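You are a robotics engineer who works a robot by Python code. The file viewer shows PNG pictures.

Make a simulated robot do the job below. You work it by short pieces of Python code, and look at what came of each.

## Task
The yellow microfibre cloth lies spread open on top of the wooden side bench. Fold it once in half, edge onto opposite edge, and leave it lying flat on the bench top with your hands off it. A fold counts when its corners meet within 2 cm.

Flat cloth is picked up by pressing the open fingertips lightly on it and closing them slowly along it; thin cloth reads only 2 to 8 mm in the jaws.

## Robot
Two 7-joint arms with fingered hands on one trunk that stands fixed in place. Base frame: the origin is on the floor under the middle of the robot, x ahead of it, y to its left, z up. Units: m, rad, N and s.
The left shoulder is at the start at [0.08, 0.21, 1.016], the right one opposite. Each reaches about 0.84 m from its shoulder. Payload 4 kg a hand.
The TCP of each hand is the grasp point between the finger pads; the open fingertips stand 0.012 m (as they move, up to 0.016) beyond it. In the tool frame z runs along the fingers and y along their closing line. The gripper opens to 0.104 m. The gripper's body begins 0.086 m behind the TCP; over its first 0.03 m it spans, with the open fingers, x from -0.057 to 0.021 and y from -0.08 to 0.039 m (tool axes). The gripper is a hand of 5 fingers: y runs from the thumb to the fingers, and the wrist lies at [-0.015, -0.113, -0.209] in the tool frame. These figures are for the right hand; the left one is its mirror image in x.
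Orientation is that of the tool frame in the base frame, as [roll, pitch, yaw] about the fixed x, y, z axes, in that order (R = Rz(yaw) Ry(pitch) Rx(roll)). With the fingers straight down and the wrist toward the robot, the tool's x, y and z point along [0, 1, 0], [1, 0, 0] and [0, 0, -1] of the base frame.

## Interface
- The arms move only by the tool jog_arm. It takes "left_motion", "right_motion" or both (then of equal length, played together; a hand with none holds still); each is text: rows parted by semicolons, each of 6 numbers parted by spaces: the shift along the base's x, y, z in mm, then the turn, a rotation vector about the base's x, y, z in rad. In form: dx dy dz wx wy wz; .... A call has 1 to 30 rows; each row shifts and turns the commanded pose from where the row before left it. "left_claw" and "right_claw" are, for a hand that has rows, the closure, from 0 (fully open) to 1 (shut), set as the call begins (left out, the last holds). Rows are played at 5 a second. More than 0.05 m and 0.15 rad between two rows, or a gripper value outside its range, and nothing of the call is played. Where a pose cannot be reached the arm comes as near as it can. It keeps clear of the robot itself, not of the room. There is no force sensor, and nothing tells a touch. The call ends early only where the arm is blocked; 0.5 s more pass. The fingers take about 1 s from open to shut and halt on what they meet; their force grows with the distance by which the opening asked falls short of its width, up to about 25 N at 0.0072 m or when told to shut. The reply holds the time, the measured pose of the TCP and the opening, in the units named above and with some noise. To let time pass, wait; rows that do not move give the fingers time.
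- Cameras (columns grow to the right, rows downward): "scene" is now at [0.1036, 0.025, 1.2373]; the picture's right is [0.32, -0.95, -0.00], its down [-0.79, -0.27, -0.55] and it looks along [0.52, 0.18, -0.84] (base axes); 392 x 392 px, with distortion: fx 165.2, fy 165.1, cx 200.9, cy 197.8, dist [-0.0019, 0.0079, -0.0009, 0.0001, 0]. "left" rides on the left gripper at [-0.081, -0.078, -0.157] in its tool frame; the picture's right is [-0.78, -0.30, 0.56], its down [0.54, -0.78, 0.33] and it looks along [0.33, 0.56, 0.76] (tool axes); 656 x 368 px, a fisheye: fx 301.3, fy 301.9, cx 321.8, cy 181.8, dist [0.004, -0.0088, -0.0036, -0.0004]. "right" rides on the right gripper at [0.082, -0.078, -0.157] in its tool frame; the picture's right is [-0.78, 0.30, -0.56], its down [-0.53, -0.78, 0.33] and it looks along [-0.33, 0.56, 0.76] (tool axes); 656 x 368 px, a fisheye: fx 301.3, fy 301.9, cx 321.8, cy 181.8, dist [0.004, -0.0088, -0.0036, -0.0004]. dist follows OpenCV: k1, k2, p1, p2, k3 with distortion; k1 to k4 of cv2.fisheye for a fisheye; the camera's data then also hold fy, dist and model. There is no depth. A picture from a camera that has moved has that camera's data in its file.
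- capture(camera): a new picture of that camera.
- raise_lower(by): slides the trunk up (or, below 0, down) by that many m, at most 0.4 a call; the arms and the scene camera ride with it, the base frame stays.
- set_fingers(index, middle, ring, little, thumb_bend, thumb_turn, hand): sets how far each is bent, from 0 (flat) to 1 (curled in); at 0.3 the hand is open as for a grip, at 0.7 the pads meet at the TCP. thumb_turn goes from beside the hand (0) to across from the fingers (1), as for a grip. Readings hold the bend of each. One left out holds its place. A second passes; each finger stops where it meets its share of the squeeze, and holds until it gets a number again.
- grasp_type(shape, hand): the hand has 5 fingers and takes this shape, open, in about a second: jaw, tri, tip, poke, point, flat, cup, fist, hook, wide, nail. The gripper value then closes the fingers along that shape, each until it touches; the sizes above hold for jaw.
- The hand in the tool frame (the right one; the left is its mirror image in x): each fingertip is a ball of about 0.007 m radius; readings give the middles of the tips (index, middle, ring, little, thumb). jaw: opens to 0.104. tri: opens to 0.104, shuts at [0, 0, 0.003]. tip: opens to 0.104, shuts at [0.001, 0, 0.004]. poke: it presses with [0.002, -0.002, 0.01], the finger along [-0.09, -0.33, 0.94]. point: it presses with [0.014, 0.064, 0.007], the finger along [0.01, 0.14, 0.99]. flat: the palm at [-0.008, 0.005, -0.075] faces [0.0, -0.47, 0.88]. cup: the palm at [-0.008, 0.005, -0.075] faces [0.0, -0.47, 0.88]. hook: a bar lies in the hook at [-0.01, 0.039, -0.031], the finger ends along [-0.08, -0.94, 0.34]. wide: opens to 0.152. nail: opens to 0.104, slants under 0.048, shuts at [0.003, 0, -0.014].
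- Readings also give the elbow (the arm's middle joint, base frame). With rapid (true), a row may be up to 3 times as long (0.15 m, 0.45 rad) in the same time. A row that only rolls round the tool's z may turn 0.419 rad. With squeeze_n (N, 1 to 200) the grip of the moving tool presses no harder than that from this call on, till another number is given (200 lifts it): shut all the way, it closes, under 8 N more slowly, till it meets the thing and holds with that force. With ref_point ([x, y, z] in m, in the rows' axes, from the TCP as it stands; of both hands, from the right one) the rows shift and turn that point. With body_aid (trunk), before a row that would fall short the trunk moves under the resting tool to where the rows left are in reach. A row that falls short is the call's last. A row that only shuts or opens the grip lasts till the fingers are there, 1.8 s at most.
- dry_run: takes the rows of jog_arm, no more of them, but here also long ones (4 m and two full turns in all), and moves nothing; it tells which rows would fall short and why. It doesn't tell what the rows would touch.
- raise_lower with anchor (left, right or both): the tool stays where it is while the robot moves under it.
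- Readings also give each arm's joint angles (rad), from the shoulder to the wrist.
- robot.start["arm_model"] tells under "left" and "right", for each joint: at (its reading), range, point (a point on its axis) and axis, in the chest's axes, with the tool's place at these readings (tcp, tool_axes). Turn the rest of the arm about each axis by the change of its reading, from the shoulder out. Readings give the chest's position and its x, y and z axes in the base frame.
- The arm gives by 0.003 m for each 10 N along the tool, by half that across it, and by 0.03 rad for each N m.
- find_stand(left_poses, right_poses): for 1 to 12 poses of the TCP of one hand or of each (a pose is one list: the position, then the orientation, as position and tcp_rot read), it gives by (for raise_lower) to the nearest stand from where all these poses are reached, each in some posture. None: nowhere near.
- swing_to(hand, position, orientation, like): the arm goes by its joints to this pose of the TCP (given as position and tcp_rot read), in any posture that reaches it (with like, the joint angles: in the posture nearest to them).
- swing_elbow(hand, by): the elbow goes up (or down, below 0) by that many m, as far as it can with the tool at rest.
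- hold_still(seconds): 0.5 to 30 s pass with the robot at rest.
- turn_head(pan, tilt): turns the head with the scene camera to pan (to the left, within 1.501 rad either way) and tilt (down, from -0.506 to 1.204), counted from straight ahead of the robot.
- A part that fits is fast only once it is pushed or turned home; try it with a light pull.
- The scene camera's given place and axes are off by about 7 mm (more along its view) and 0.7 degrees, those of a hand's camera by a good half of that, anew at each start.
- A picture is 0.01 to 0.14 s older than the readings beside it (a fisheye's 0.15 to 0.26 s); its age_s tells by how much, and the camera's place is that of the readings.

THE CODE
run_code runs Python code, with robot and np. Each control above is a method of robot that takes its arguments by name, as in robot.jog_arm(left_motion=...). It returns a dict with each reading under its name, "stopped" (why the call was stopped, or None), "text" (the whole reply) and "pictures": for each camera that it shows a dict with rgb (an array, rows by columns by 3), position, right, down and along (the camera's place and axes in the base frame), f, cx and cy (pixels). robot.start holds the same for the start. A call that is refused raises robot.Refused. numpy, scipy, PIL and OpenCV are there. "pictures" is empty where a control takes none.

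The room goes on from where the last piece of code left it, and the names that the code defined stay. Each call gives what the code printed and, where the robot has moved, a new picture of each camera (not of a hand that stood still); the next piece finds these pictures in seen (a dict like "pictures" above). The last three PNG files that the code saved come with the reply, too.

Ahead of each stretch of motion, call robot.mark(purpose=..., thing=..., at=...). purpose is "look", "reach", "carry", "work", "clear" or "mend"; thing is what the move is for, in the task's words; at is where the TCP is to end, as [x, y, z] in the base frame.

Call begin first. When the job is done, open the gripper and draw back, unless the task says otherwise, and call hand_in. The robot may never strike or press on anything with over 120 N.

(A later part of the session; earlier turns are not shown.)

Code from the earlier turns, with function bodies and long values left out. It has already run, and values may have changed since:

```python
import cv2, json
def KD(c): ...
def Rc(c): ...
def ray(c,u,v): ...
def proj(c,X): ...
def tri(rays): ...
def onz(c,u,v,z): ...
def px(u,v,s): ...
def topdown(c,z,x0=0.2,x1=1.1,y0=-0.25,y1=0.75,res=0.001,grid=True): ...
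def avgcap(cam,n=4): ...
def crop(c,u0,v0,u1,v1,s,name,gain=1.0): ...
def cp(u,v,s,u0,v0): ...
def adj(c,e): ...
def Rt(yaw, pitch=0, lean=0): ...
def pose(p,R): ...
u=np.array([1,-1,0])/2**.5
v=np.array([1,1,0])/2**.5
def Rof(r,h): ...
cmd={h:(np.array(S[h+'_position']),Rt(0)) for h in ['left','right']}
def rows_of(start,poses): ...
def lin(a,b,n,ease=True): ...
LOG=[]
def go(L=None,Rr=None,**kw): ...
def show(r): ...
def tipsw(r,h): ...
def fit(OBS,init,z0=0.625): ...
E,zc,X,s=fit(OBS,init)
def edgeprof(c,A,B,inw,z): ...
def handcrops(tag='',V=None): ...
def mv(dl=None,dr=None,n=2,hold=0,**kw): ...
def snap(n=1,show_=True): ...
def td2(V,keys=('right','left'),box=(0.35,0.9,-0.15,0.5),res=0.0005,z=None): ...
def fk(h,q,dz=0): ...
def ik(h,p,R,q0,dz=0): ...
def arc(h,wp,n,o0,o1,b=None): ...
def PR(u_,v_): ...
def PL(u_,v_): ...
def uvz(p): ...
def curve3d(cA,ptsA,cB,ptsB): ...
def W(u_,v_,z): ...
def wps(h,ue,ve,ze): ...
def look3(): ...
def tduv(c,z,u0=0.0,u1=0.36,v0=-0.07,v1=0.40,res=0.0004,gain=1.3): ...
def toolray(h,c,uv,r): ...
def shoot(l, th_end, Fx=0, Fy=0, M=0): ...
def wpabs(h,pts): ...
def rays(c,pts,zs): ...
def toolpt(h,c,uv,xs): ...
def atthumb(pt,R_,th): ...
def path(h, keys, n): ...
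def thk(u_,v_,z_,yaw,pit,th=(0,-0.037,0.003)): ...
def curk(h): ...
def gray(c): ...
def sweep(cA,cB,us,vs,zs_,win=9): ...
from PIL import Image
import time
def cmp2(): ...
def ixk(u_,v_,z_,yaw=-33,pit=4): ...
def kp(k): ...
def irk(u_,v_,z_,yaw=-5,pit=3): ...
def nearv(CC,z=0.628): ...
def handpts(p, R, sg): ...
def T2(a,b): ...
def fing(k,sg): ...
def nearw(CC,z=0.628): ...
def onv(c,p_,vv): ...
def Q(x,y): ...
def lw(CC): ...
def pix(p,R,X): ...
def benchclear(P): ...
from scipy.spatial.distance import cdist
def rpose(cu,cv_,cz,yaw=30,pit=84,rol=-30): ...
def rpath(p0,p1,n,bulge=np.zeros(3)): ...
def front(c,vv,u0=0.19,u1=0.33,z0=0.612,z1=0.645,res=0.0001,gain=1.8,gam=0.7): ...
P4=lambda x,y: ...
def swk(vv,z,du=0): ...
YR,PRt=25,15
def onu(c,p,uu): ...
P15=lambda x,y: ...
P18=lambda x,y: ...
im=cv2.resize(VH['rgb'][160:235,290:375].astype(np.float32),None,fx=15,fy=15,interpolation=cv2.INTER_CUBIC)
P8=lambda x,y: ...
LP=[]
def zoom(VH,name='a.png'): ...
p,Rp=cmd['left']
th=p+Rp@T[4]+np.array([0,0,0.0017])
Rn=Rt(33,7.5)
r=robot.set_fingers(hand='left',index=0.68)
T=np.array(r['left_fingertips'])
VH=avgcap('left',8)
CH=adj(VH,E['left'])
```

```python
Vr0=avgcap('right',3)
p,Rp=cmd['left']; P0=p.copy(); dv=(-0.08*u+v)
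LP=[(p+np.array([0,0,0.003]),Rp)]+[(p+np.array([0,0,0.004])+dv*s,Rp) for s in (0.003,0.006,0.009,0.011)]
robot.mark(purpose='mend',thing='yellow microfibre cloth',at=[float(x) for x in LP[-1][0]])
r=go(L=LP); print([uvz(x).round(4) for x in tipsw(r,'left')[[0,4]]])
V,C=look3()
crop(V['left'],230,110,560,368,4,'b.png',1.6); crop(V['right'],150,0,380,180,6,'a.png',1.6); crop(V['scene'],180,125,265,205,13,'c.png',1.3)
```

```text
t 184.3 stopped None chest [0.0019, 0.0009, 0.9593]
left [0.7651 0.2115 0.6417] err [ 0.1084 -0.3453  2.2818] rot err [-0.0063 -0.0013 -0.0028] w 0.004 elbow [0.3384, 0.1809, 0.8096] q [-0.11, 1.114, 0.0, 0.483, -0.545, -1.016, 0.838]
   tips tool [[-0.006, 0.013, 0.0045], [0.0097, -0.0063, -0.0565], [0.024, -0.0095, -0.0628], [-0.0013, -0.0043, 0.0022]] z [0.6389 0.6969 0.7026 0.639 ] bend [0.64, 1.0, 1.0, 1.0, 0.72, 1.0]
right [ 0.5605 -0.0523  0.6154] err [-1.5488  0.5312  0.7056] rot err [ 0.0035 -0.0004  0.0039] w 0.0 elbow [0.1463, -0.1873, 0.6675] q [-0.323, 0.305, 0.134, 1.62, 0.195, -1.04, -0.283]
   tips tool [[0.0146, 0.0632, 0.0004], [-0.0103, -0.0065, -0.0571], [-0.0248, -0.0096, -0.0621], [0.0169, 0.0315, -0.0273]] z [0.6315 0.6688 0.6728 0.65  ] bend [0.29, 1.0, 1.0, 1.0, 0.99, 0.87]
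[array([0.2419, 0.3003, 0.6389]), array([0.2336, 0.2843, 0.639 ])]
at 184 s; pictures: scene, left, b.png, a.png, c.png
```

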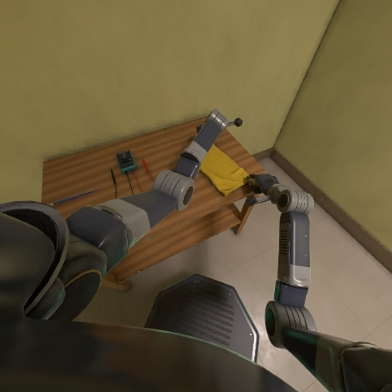

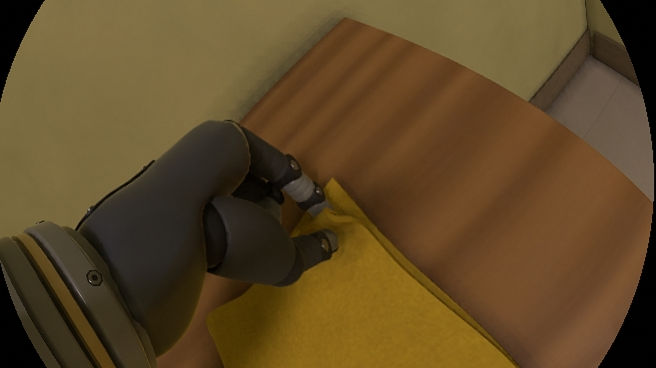

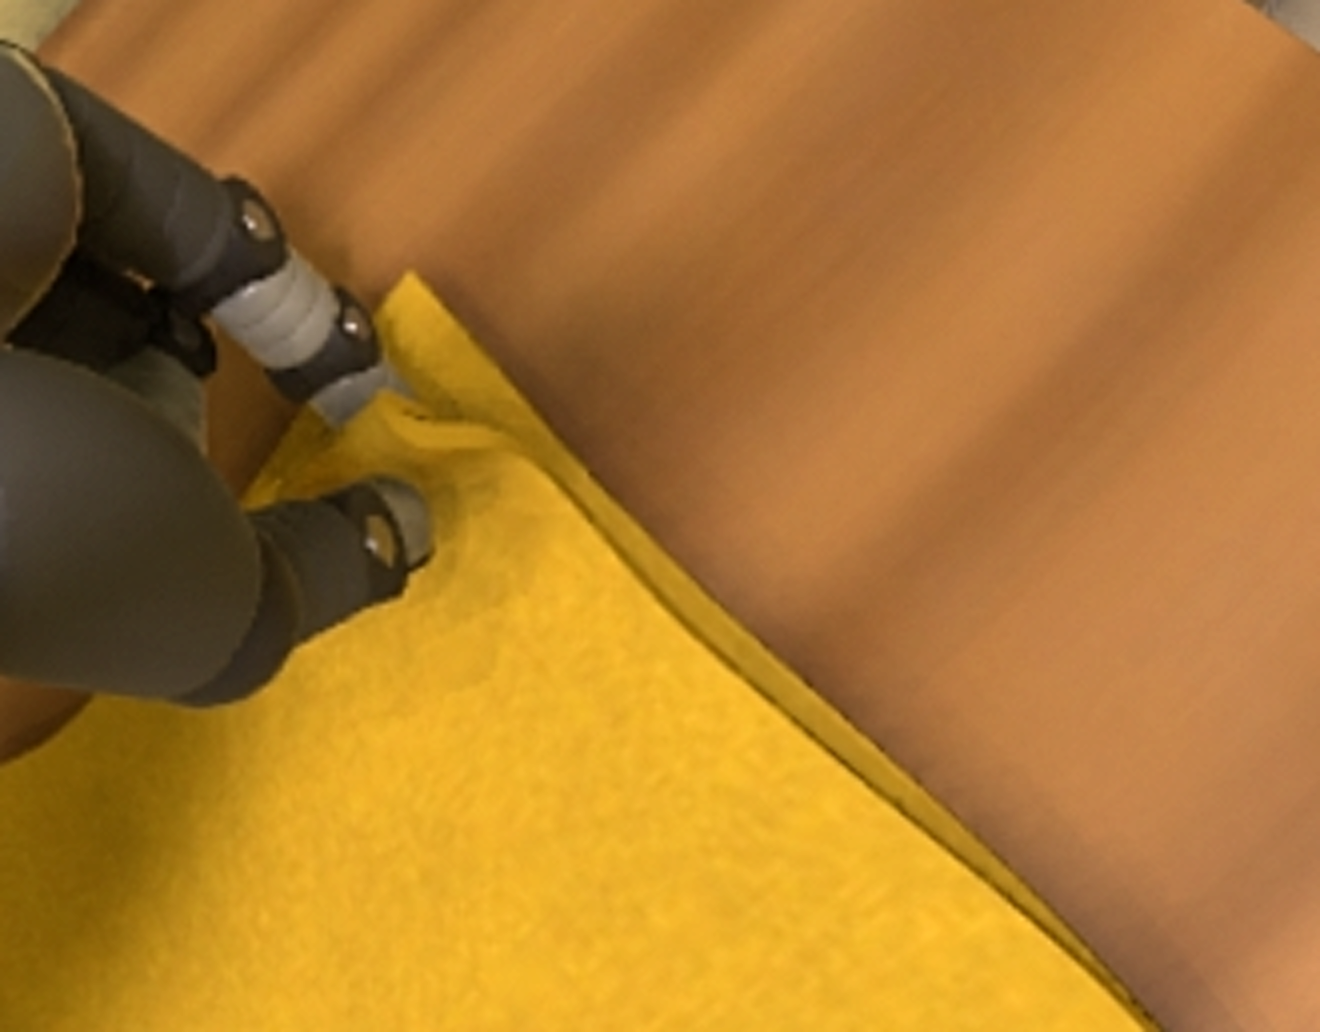

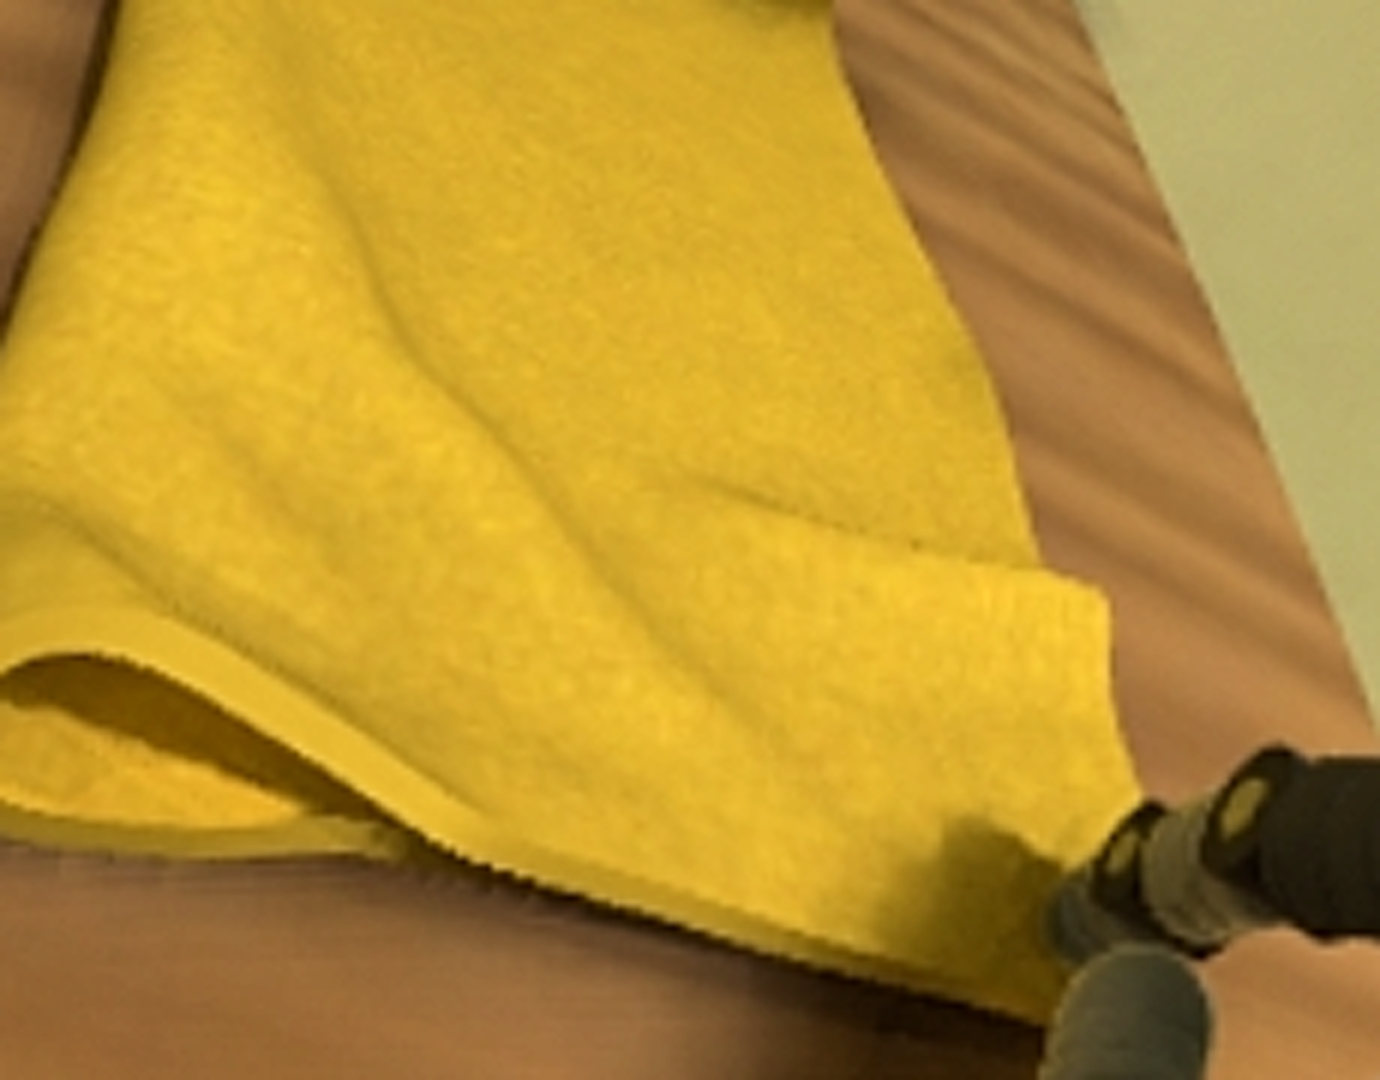

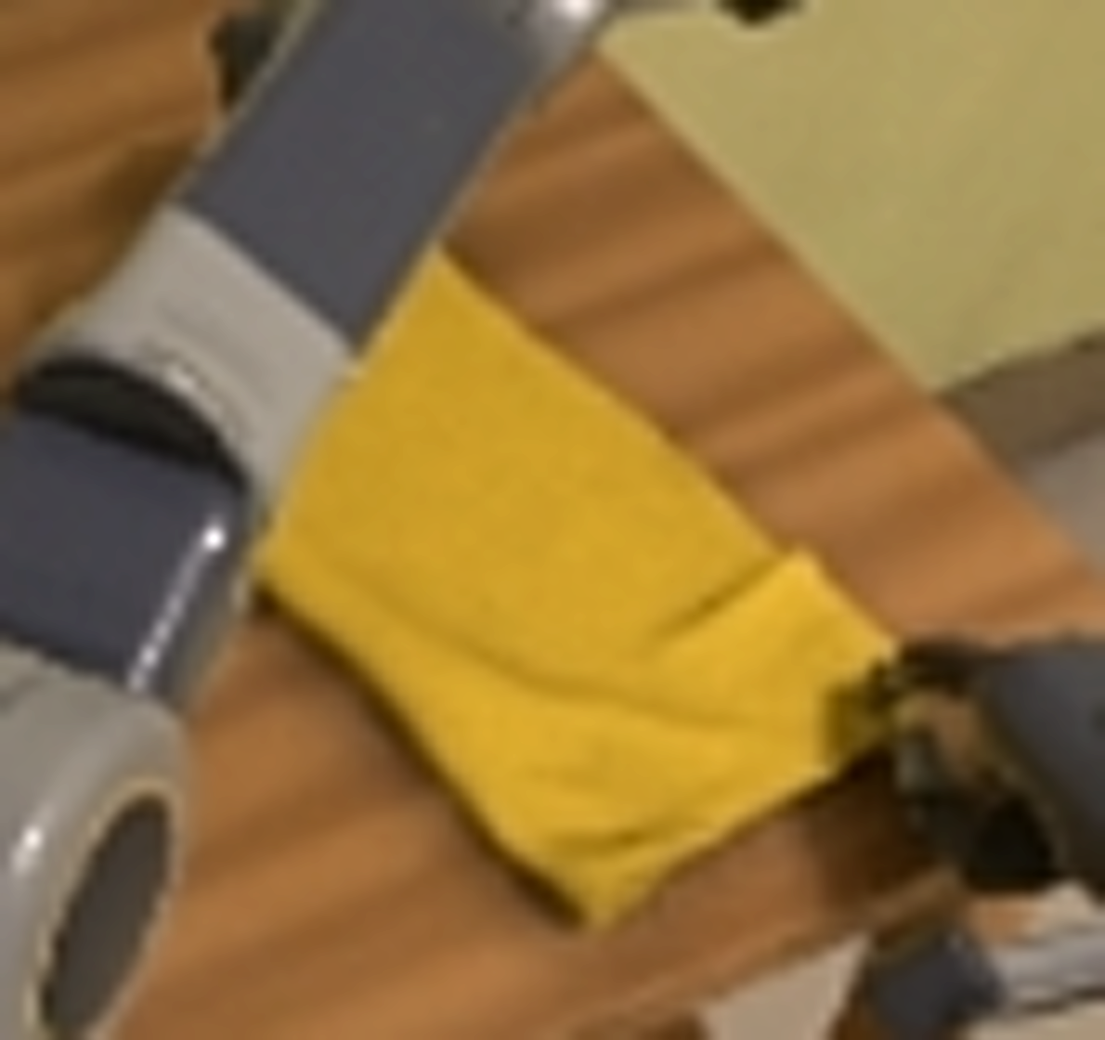

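```python
VH2=avgcap('left',8); CH2=adj(VH2,E['left'])
P4b=lambda x,y:(230+(x+.5)/4-.5,110+(y+.5)/4-.5)
rays(CH,[P8(632,400)],[0.624]); rays(CH2,[P4b(412,267)],[0.624])
a=tduv(CH,0.628,u0=0.19,u1=0.30,v0=0.12,v1=0.35,res=0.0002,gain=1.7); b=tduv(CH2,0.628,u0=0.19,u1=0.30,v0=0.12,v1=0.35,res=0.0002,gain=1.7)
Image.fromarray(np.vstack([a,b])).save('a.png')
crop(VH2,285,170,375,260,13,'b.png',1.8)
x=np.hstack([Vr0['rgb'][40:140,250:360],V['right']['rgb'][40:140,250:360]]); Image.fromarray(np.clip(cv2.resize(x,None,fx=6,fy=6,interpolation=cv2.INTER_CUBIC)*1.5,0,255).astype(np.uint8)).save('c.png')
```

```text
[[0.261, 0.326, 0.624]]
   [[0.257, 0.331, 0.624]]
at 184 s; pictures: a.png, b.png, c.png
```

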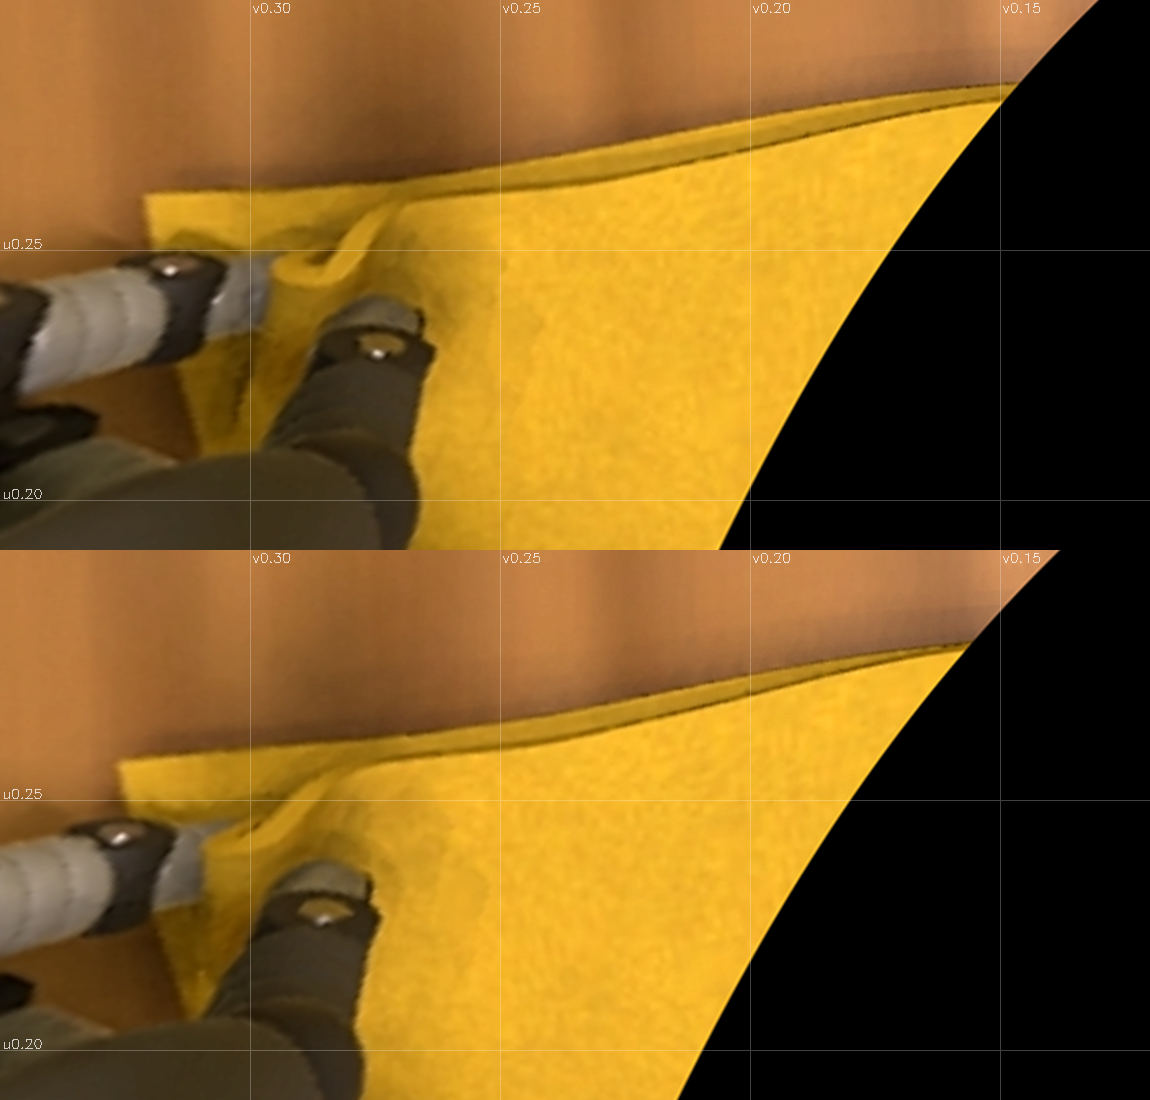

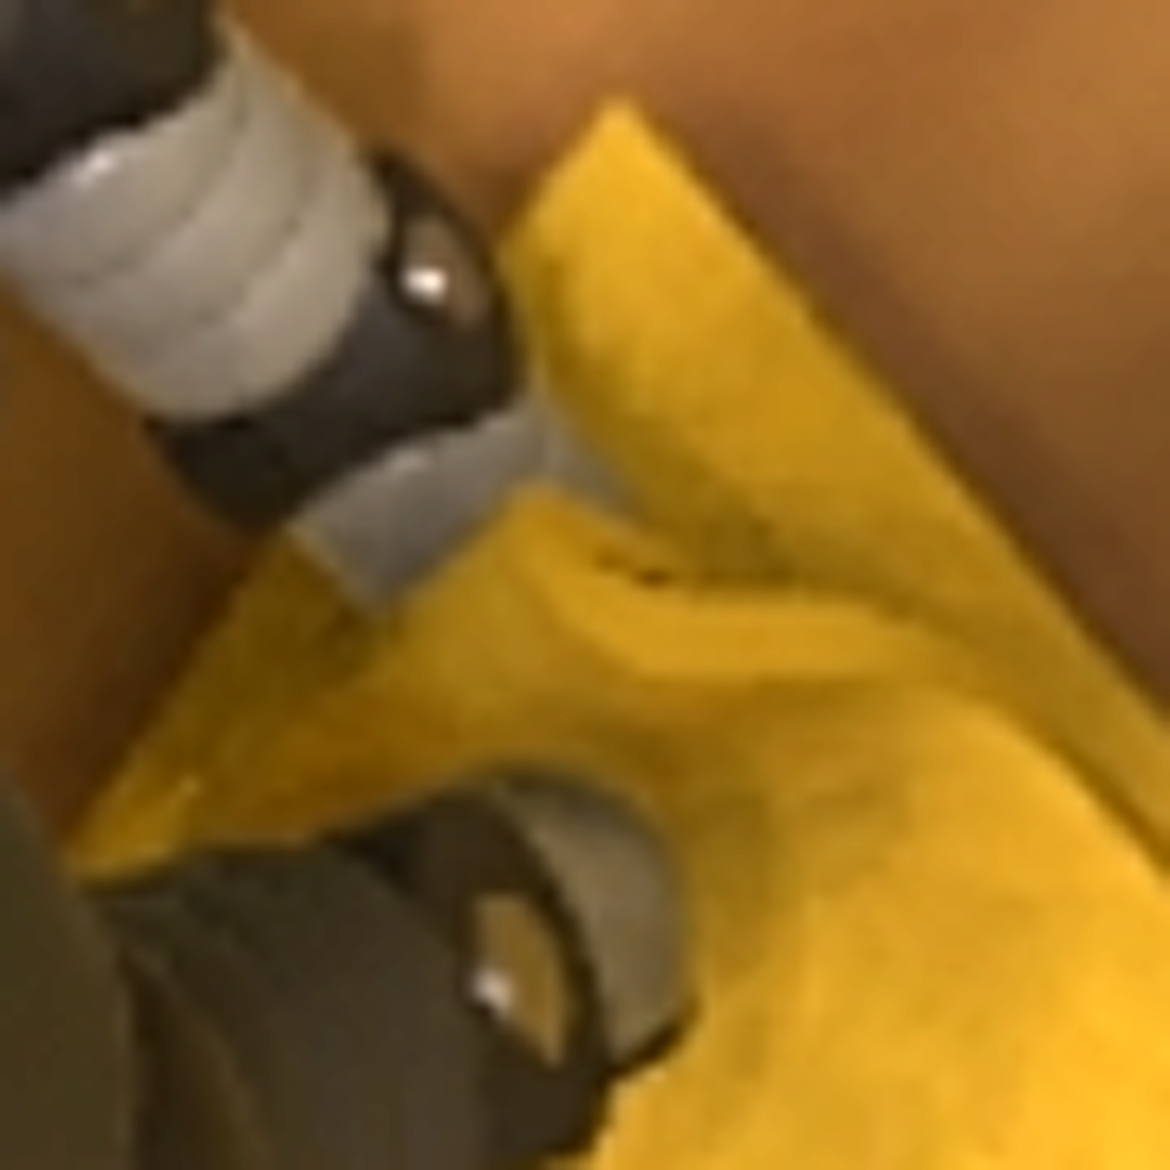

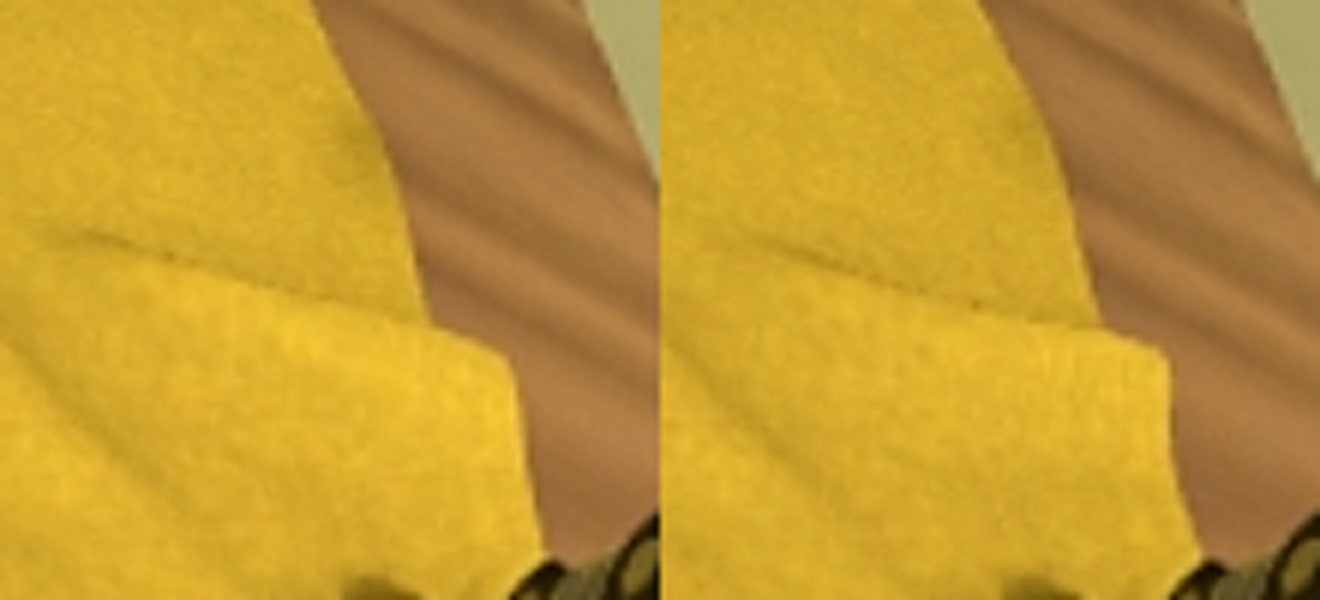

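```python
Vr0=V['right']
p,Rp=cmd['left']
LP=[(p+np.array([0,0,z])+dv*s,Rp) for s,z in ((0.002,0.003),(0.004,0.005),(0.006,0.006),(0.008,0.006))]
robot.mark(purpose='mend',thing='yellow microfibre cloth',at=[float(x) for x in LP[-1][0]])
r=go(L=LP); print([uvz(x).round(4) for x in tipsw(r,'left')[[0,4]]])
V,C=look3()
crop(V['left'],230,110,560,368,4,'b.png',1.6); crop(V['scene'],180,125,265,205,13,'c.png',1.3)
x=np.hstack([Vr0['rgb'][0:160,240:360],V['right']['rgb'][0:160,240:360]]); Image.fromarray(np.clip(cv2.resize(x,None,fx=6,fy=6,interpolation=cv2.INTER_CUBIC)*1.5,0,255).astype(np.uint8)).save('a.png')
```

```text
t 185.5 stopped None chest [0.0019, 0.0009, 0.9593]
left [0.7703 0.2179 0.6474] err [ 0.1041 -0.0547  1.9818] rot err [ 0.0032  0.0024 -0.0018] w 0.0039 elbow [0.347, 0.1845, 0.8194] q [-0.099, 1.154, -0.003, 0.426, -0.548, -1.0, 0.838]
   tips tool [[-0.006, 0.013, 0.0045], [0.0097, -0.0063, -0.0565], [0.024, -0.0095, -0.0628], [-0.0013, -0.0043, 0.0022]] z [0.6446 0.7026 0.7085 0.6447] bend [0.64, 1.0, 1.0, 1.0, 0.72, 1.0]
right [ 0.5605 -0.0523  0.6153] err [-1.5488  0.5312  0.6056] rot err [ 0.0035 -0.0004  0.0039] w 0.0 elbow [0.1463, -0.1873, 0.6675] q [-0.323, 0.304, 0.134, 1.621, 0.195, -1.04, -0.283]
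   tips tool [[0.0146, 0.0632, 0.0004], [-0.0103, -0.0065, -0.0571], [-0.0248, -0.0096, -0.0621], [0.0169, 0.0315, -0.0273]] z [0.6314 0.6687 0.6727 0.6499] bend [0.29, 1.0, 1.0, 1.0, 0.99, 0.87]
[array([0.241 , 0.3086, 0.6446]), array([0.2328, 0.2925, 0.6447])]
at 186 s; pictures: scene, left, b.png, c.png, a.png
```

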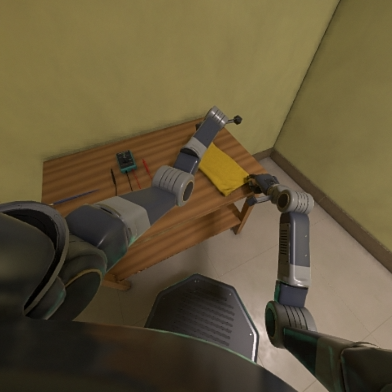

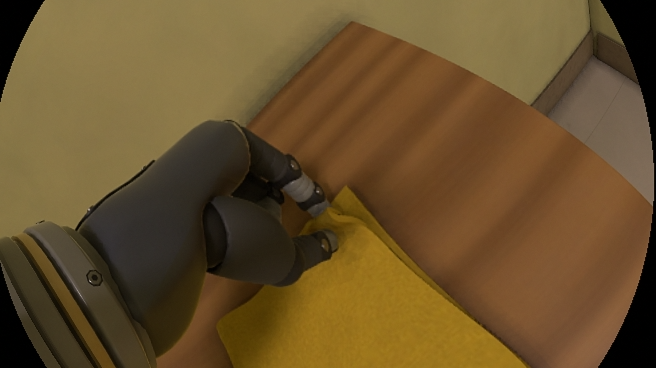

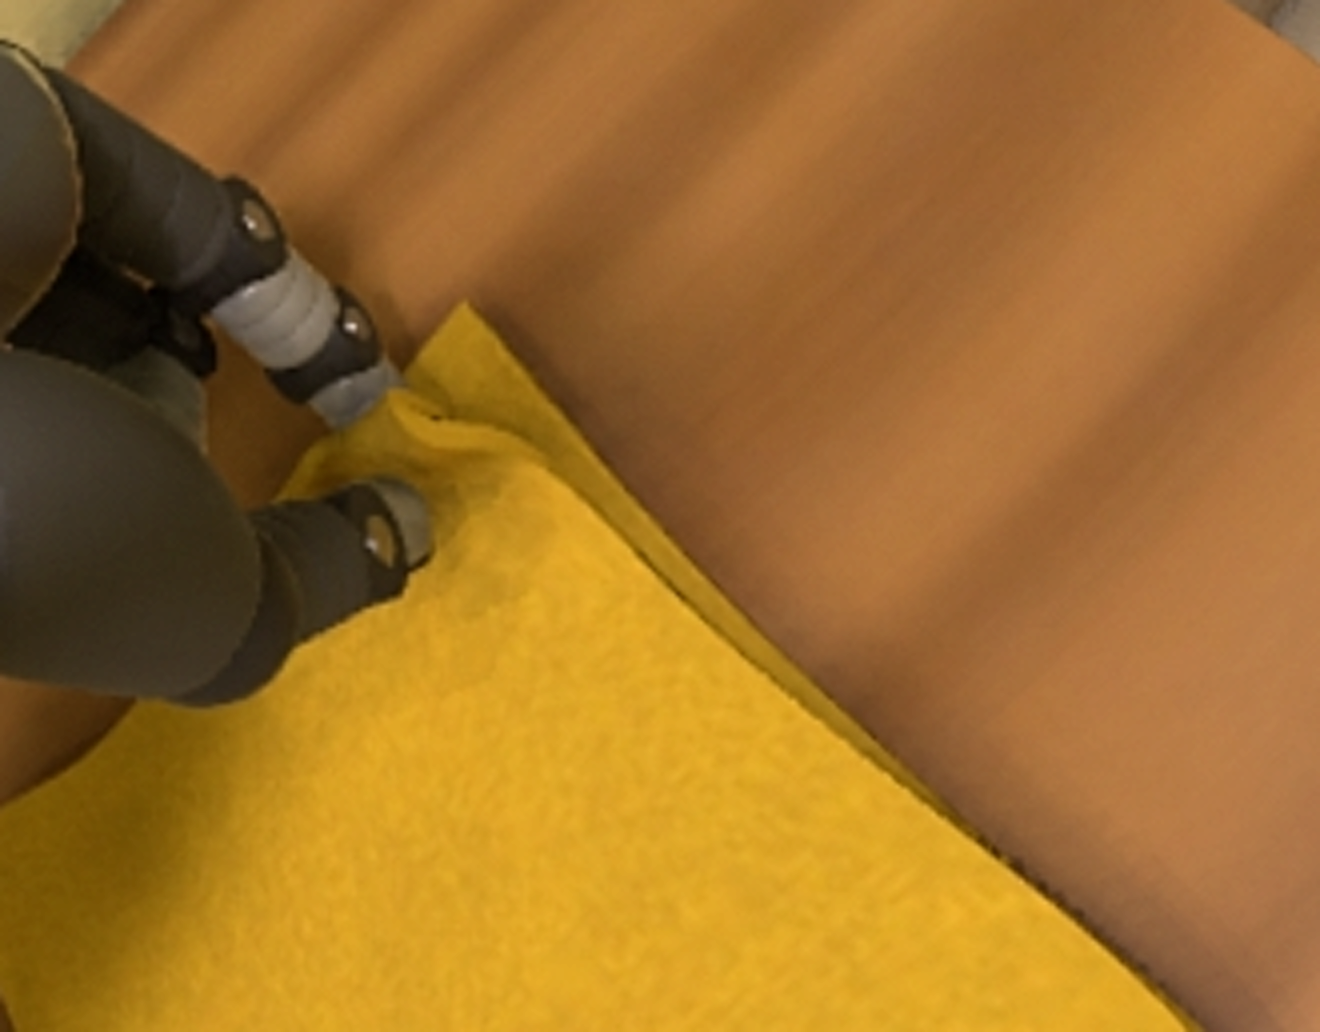

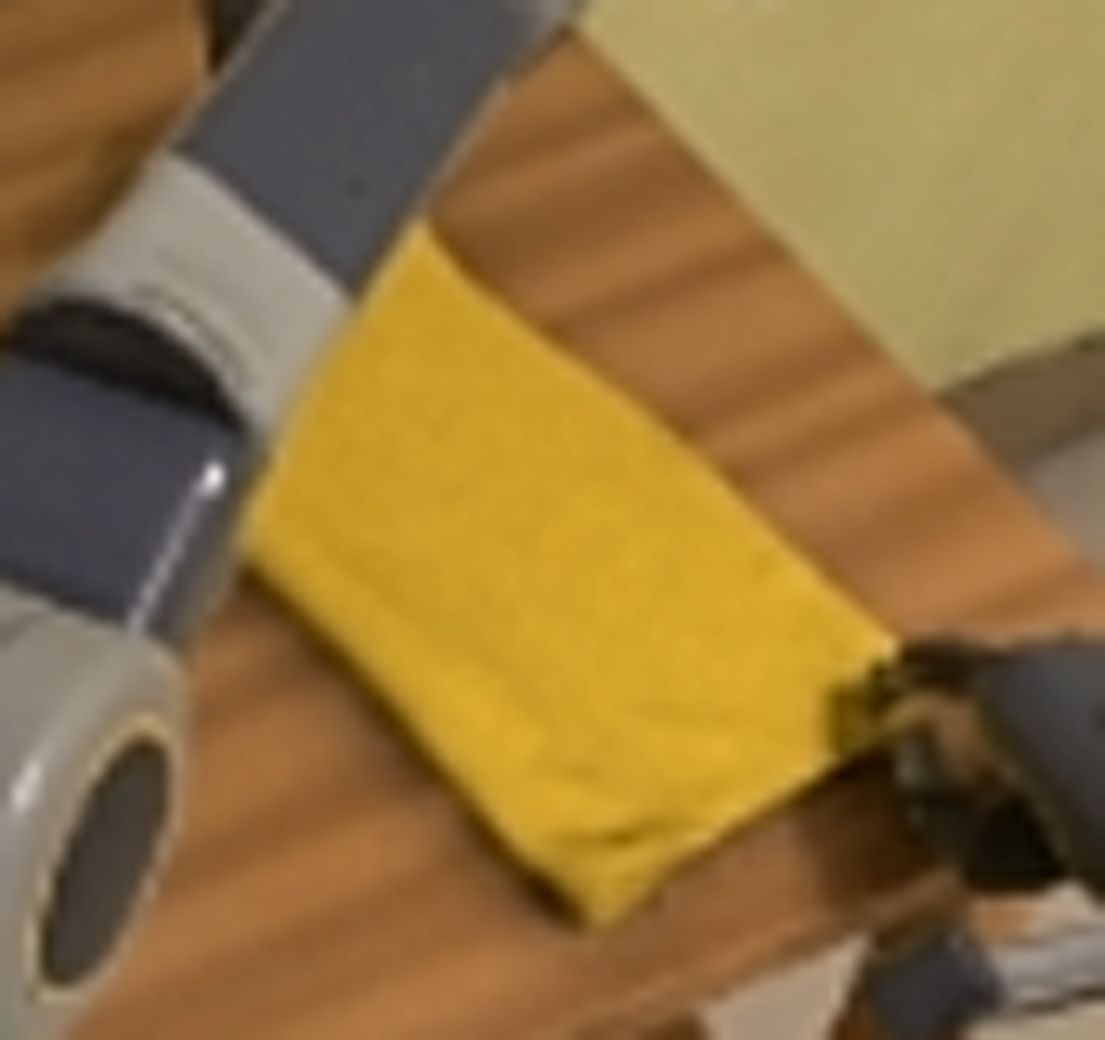

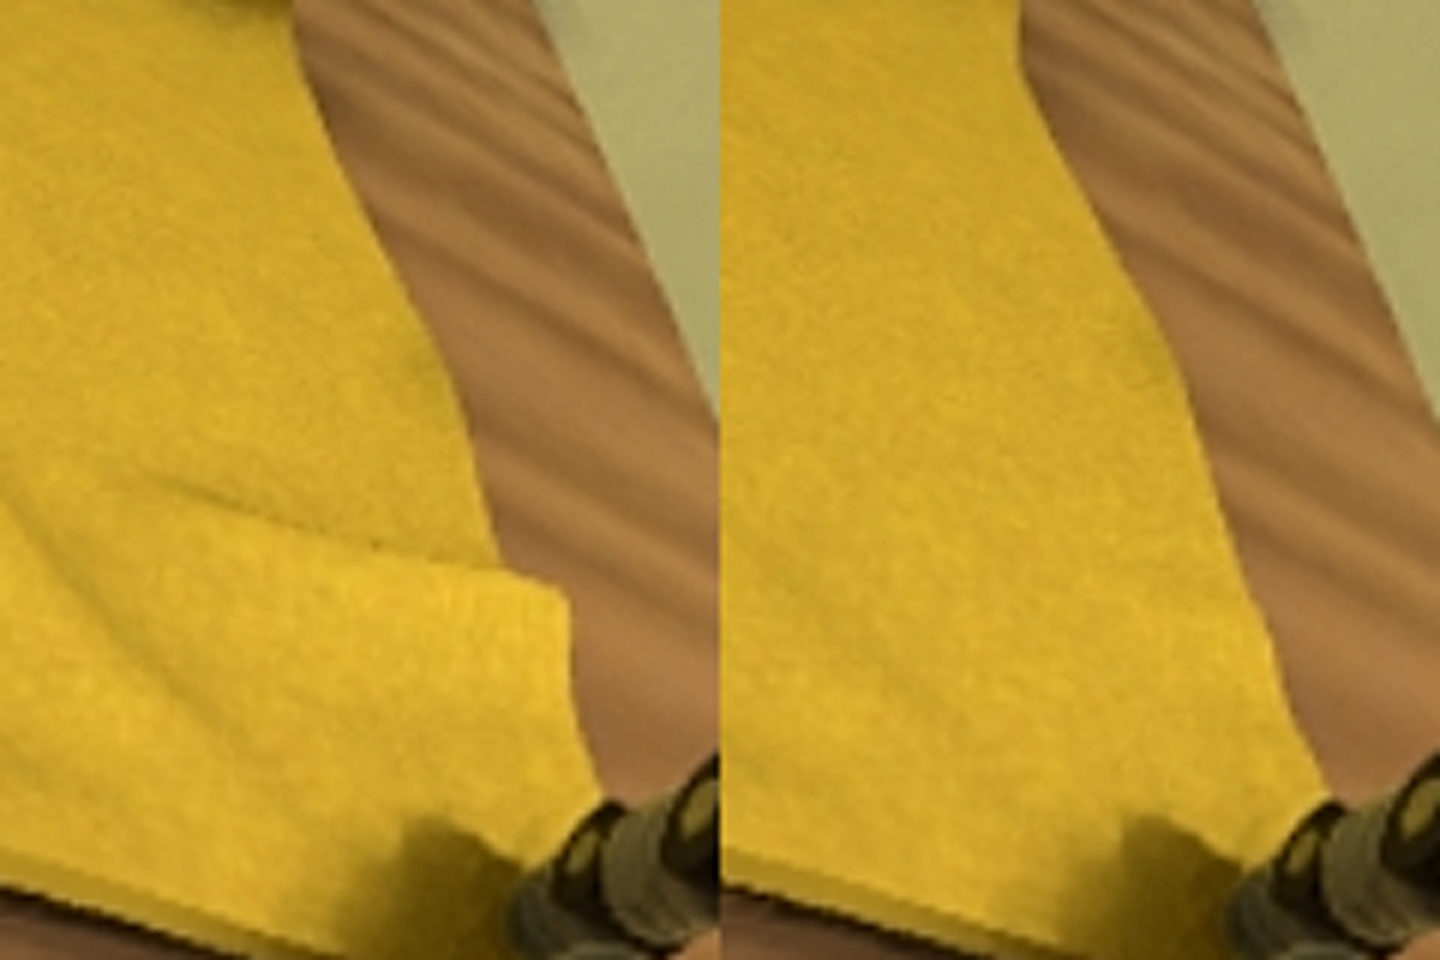

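```python
rays(C['left'],[P4b(467,298)],[0.624])
robot.mark(purpose='clear',thing='yellow microfibre cloth',at=[float(x) for x in cmd['left'][0]])
r=robot.set_fingers(hand='left',index=0.33); LOG.append(r)
print([uvz(x).round(4) for x in tipsw(r,'left')[[0,4]]])
time.sleep(0.7)
VH=avgcap('left',8); CH=adj(VH,E['left'])
crop(VH,270,130,420,280,8,'b.png',1.7); crop(VH,230,110,560,368,4,'a.png',1.6)
```

```text
[[0.261, 0.33, 0.624]]
[array([0.2485, 0.346 , 0.6495]), array([0.2339, 0.2949, 0.646 ])]
at 187 s; pictures: scene, right, left, b.png, a.png
```

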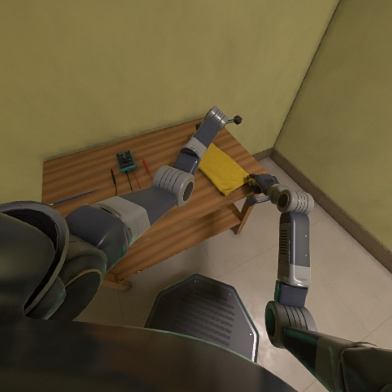

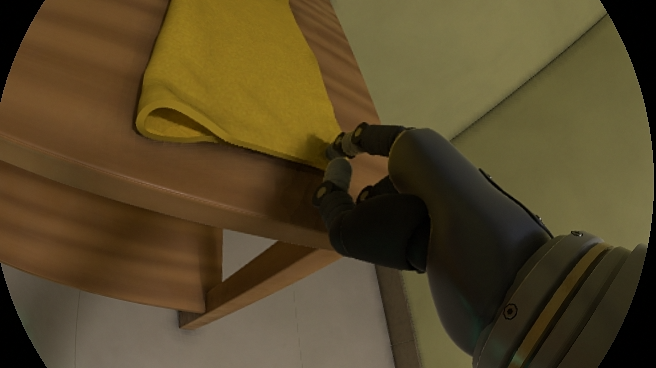

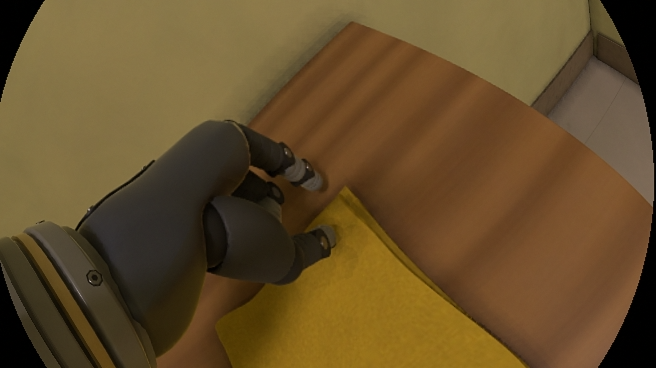

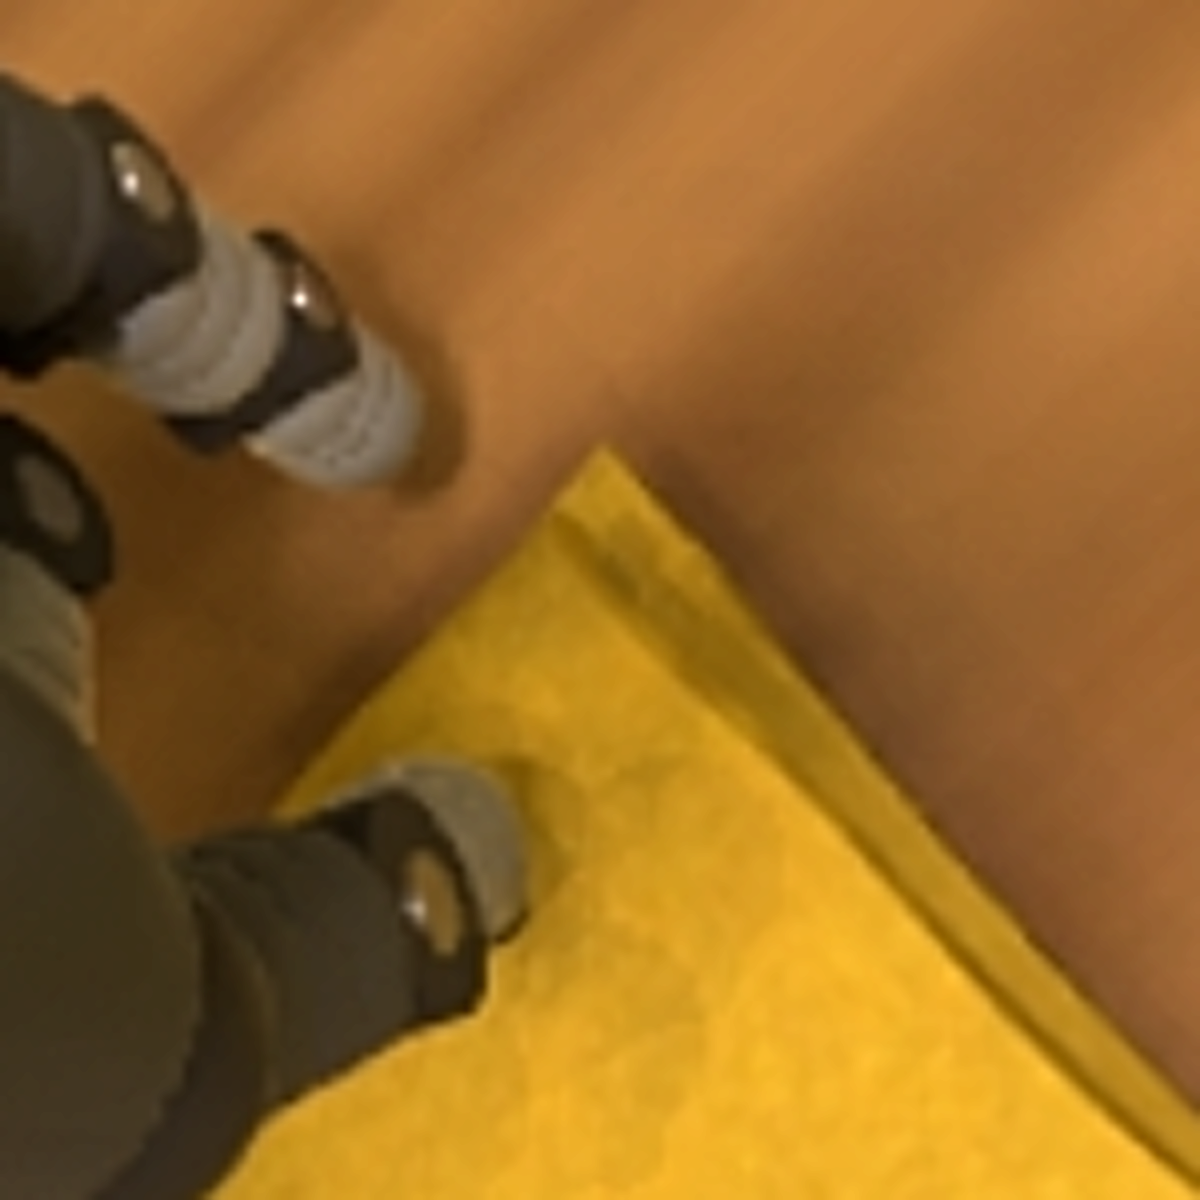

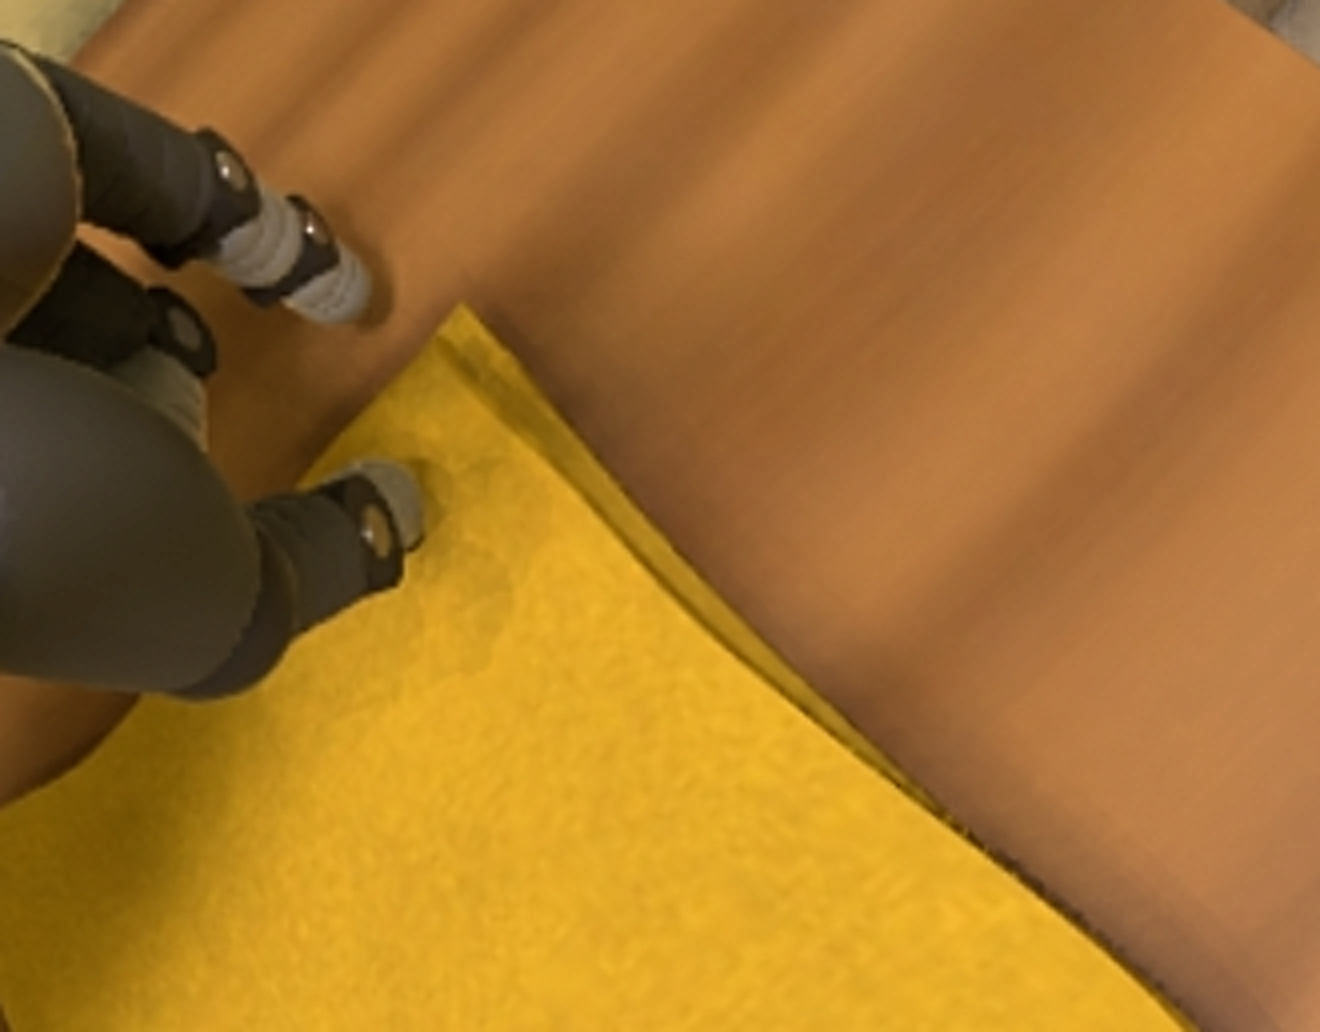

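```python
P8c=lambda x,y:(270+(x+.5)/8-.5,130+(y+.5)/8-.5)
rays(CH,[P8c(605,440),P8c(548,512)],[0.624,0.629,0.632]); CF1=CH
kr=[irk(0.284,0.020,0.635,YR,PRt),irk(0.284,0.019,0.642,YR,PRt),irk(0.287,0.013,0.652,YR,PRt)]
RP=[kp(k) for k in kr]
RP+=rpath(RP[-1],kp(irk(0.335,-0.045,0.655,35,25)),8,bulge=np.array([0,0,0.012]))
p,Rp=cmd['left']; LP=[(p+np.array([0,0,0.008]),Rp)]
old=cmd['left']; cmd['left']=LP[0]
LP+=path('left',[curk('left'),(0.205,0.285,0.69,10,8),(0.15,0.27,0.715,-25,8)],10); cmd['left']=old
print([round(cdist(handpts(*b,-1),handpts(*a,1)).min(),3) for a,b in zip(RP,LP)],[round(benchclear(handpts(*a,1)),3) for a in RP])
d=robot.dry_run(left_motion=rows_of(cmd['left'],LP),right_motion=rows_of(cmd['right'],RP)); print(d['text'][:80])
assert d['text'].startswith('every')
robot.mark(purpose='clear',thing='yellow microfibre cloth',at=[float(x) for x in LP[-1][0]])
r=go(L=LP,Rr=RP); time.sleep(1.0)
V,C=look3()
```

```text
[[0.26, 0.331, 0.624], [0.261, 0.326, 0.629], [0.262, 0.323, 0.632]]
   [[0.252, 0.329, 0.624], [0.253, 0.324, 0.629], [0.254, 0.322, 0.632]]
[np.float64(0.215), np.float64(0.208), np.float64(0.206), np.float64(0.208), np.float64(0.218), np.float64(0.235), np.float64(0.258), np.float64(0.286), np.float64(0.315), np.float64(0.336), np.float64(0.343)] [np.float64(0.002), np.float64(0.009), np.float64(0.019), np.float64(0.024), np.float64(0.029), np.float64(0.032), np.float64(0.034), np.float64(0.033), np.float64(0.03), np.float64(0.027), np.float64(0.024)]
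every row is in reach
left fingertips at the last pose, as now bent (base frame)
t 190.0 stopped None chest [0.0019, 0.001, 0.9592]
left [0.693  0.2573 0.7176] err [-0.2238  0.0149  2.6   ] rot err [ 0.0006 -0.0035 -0.0015] w 0.0406 elbow [0.3162, 0.2494, 0.7759] q [0.176, 0.974, 0.131, 1.009, 0.387, -1.36, -0.686]
   tips tool [[-0.0061, 0.0535, 0.0057], [0.0097, -0.0063, -0.0565], [0.024, -0.0095, -0.0628], [-0.0018, -0.0015, 0.0013]] z [0.7195 0.7727 0.7785 0.7161] bend [0.33, 1.0, 1.0, 1.0, 0.74, 1.0]
right [ 0.5628 -0.1385  0.627 ] err [ 0.1267  2.15   -1.375 ] rot err [ 0.0015 -0.0005 -0.0007] w 0.0 elbow [0.1378, -0.2039, 0.6652] q [-0.054, 0.255, 0.251, 1.618, 0.738, -1.11, -0.895]
   tips tool [[0.0142, 0.0625, -0.0004], [-0.0103, -0.0065, -0.0571], [-0.0248, -0.0096, -0.0621], [0.0169, 0.0315, -0.0273]] z [0.6539 0.676  0.6792 0.6651] bend [0.29, 1.0, 1.0, 1.0, 0.99, 0.87]
at 190 s; pictures: scene, right, left, a.png, b.png, c.png
```

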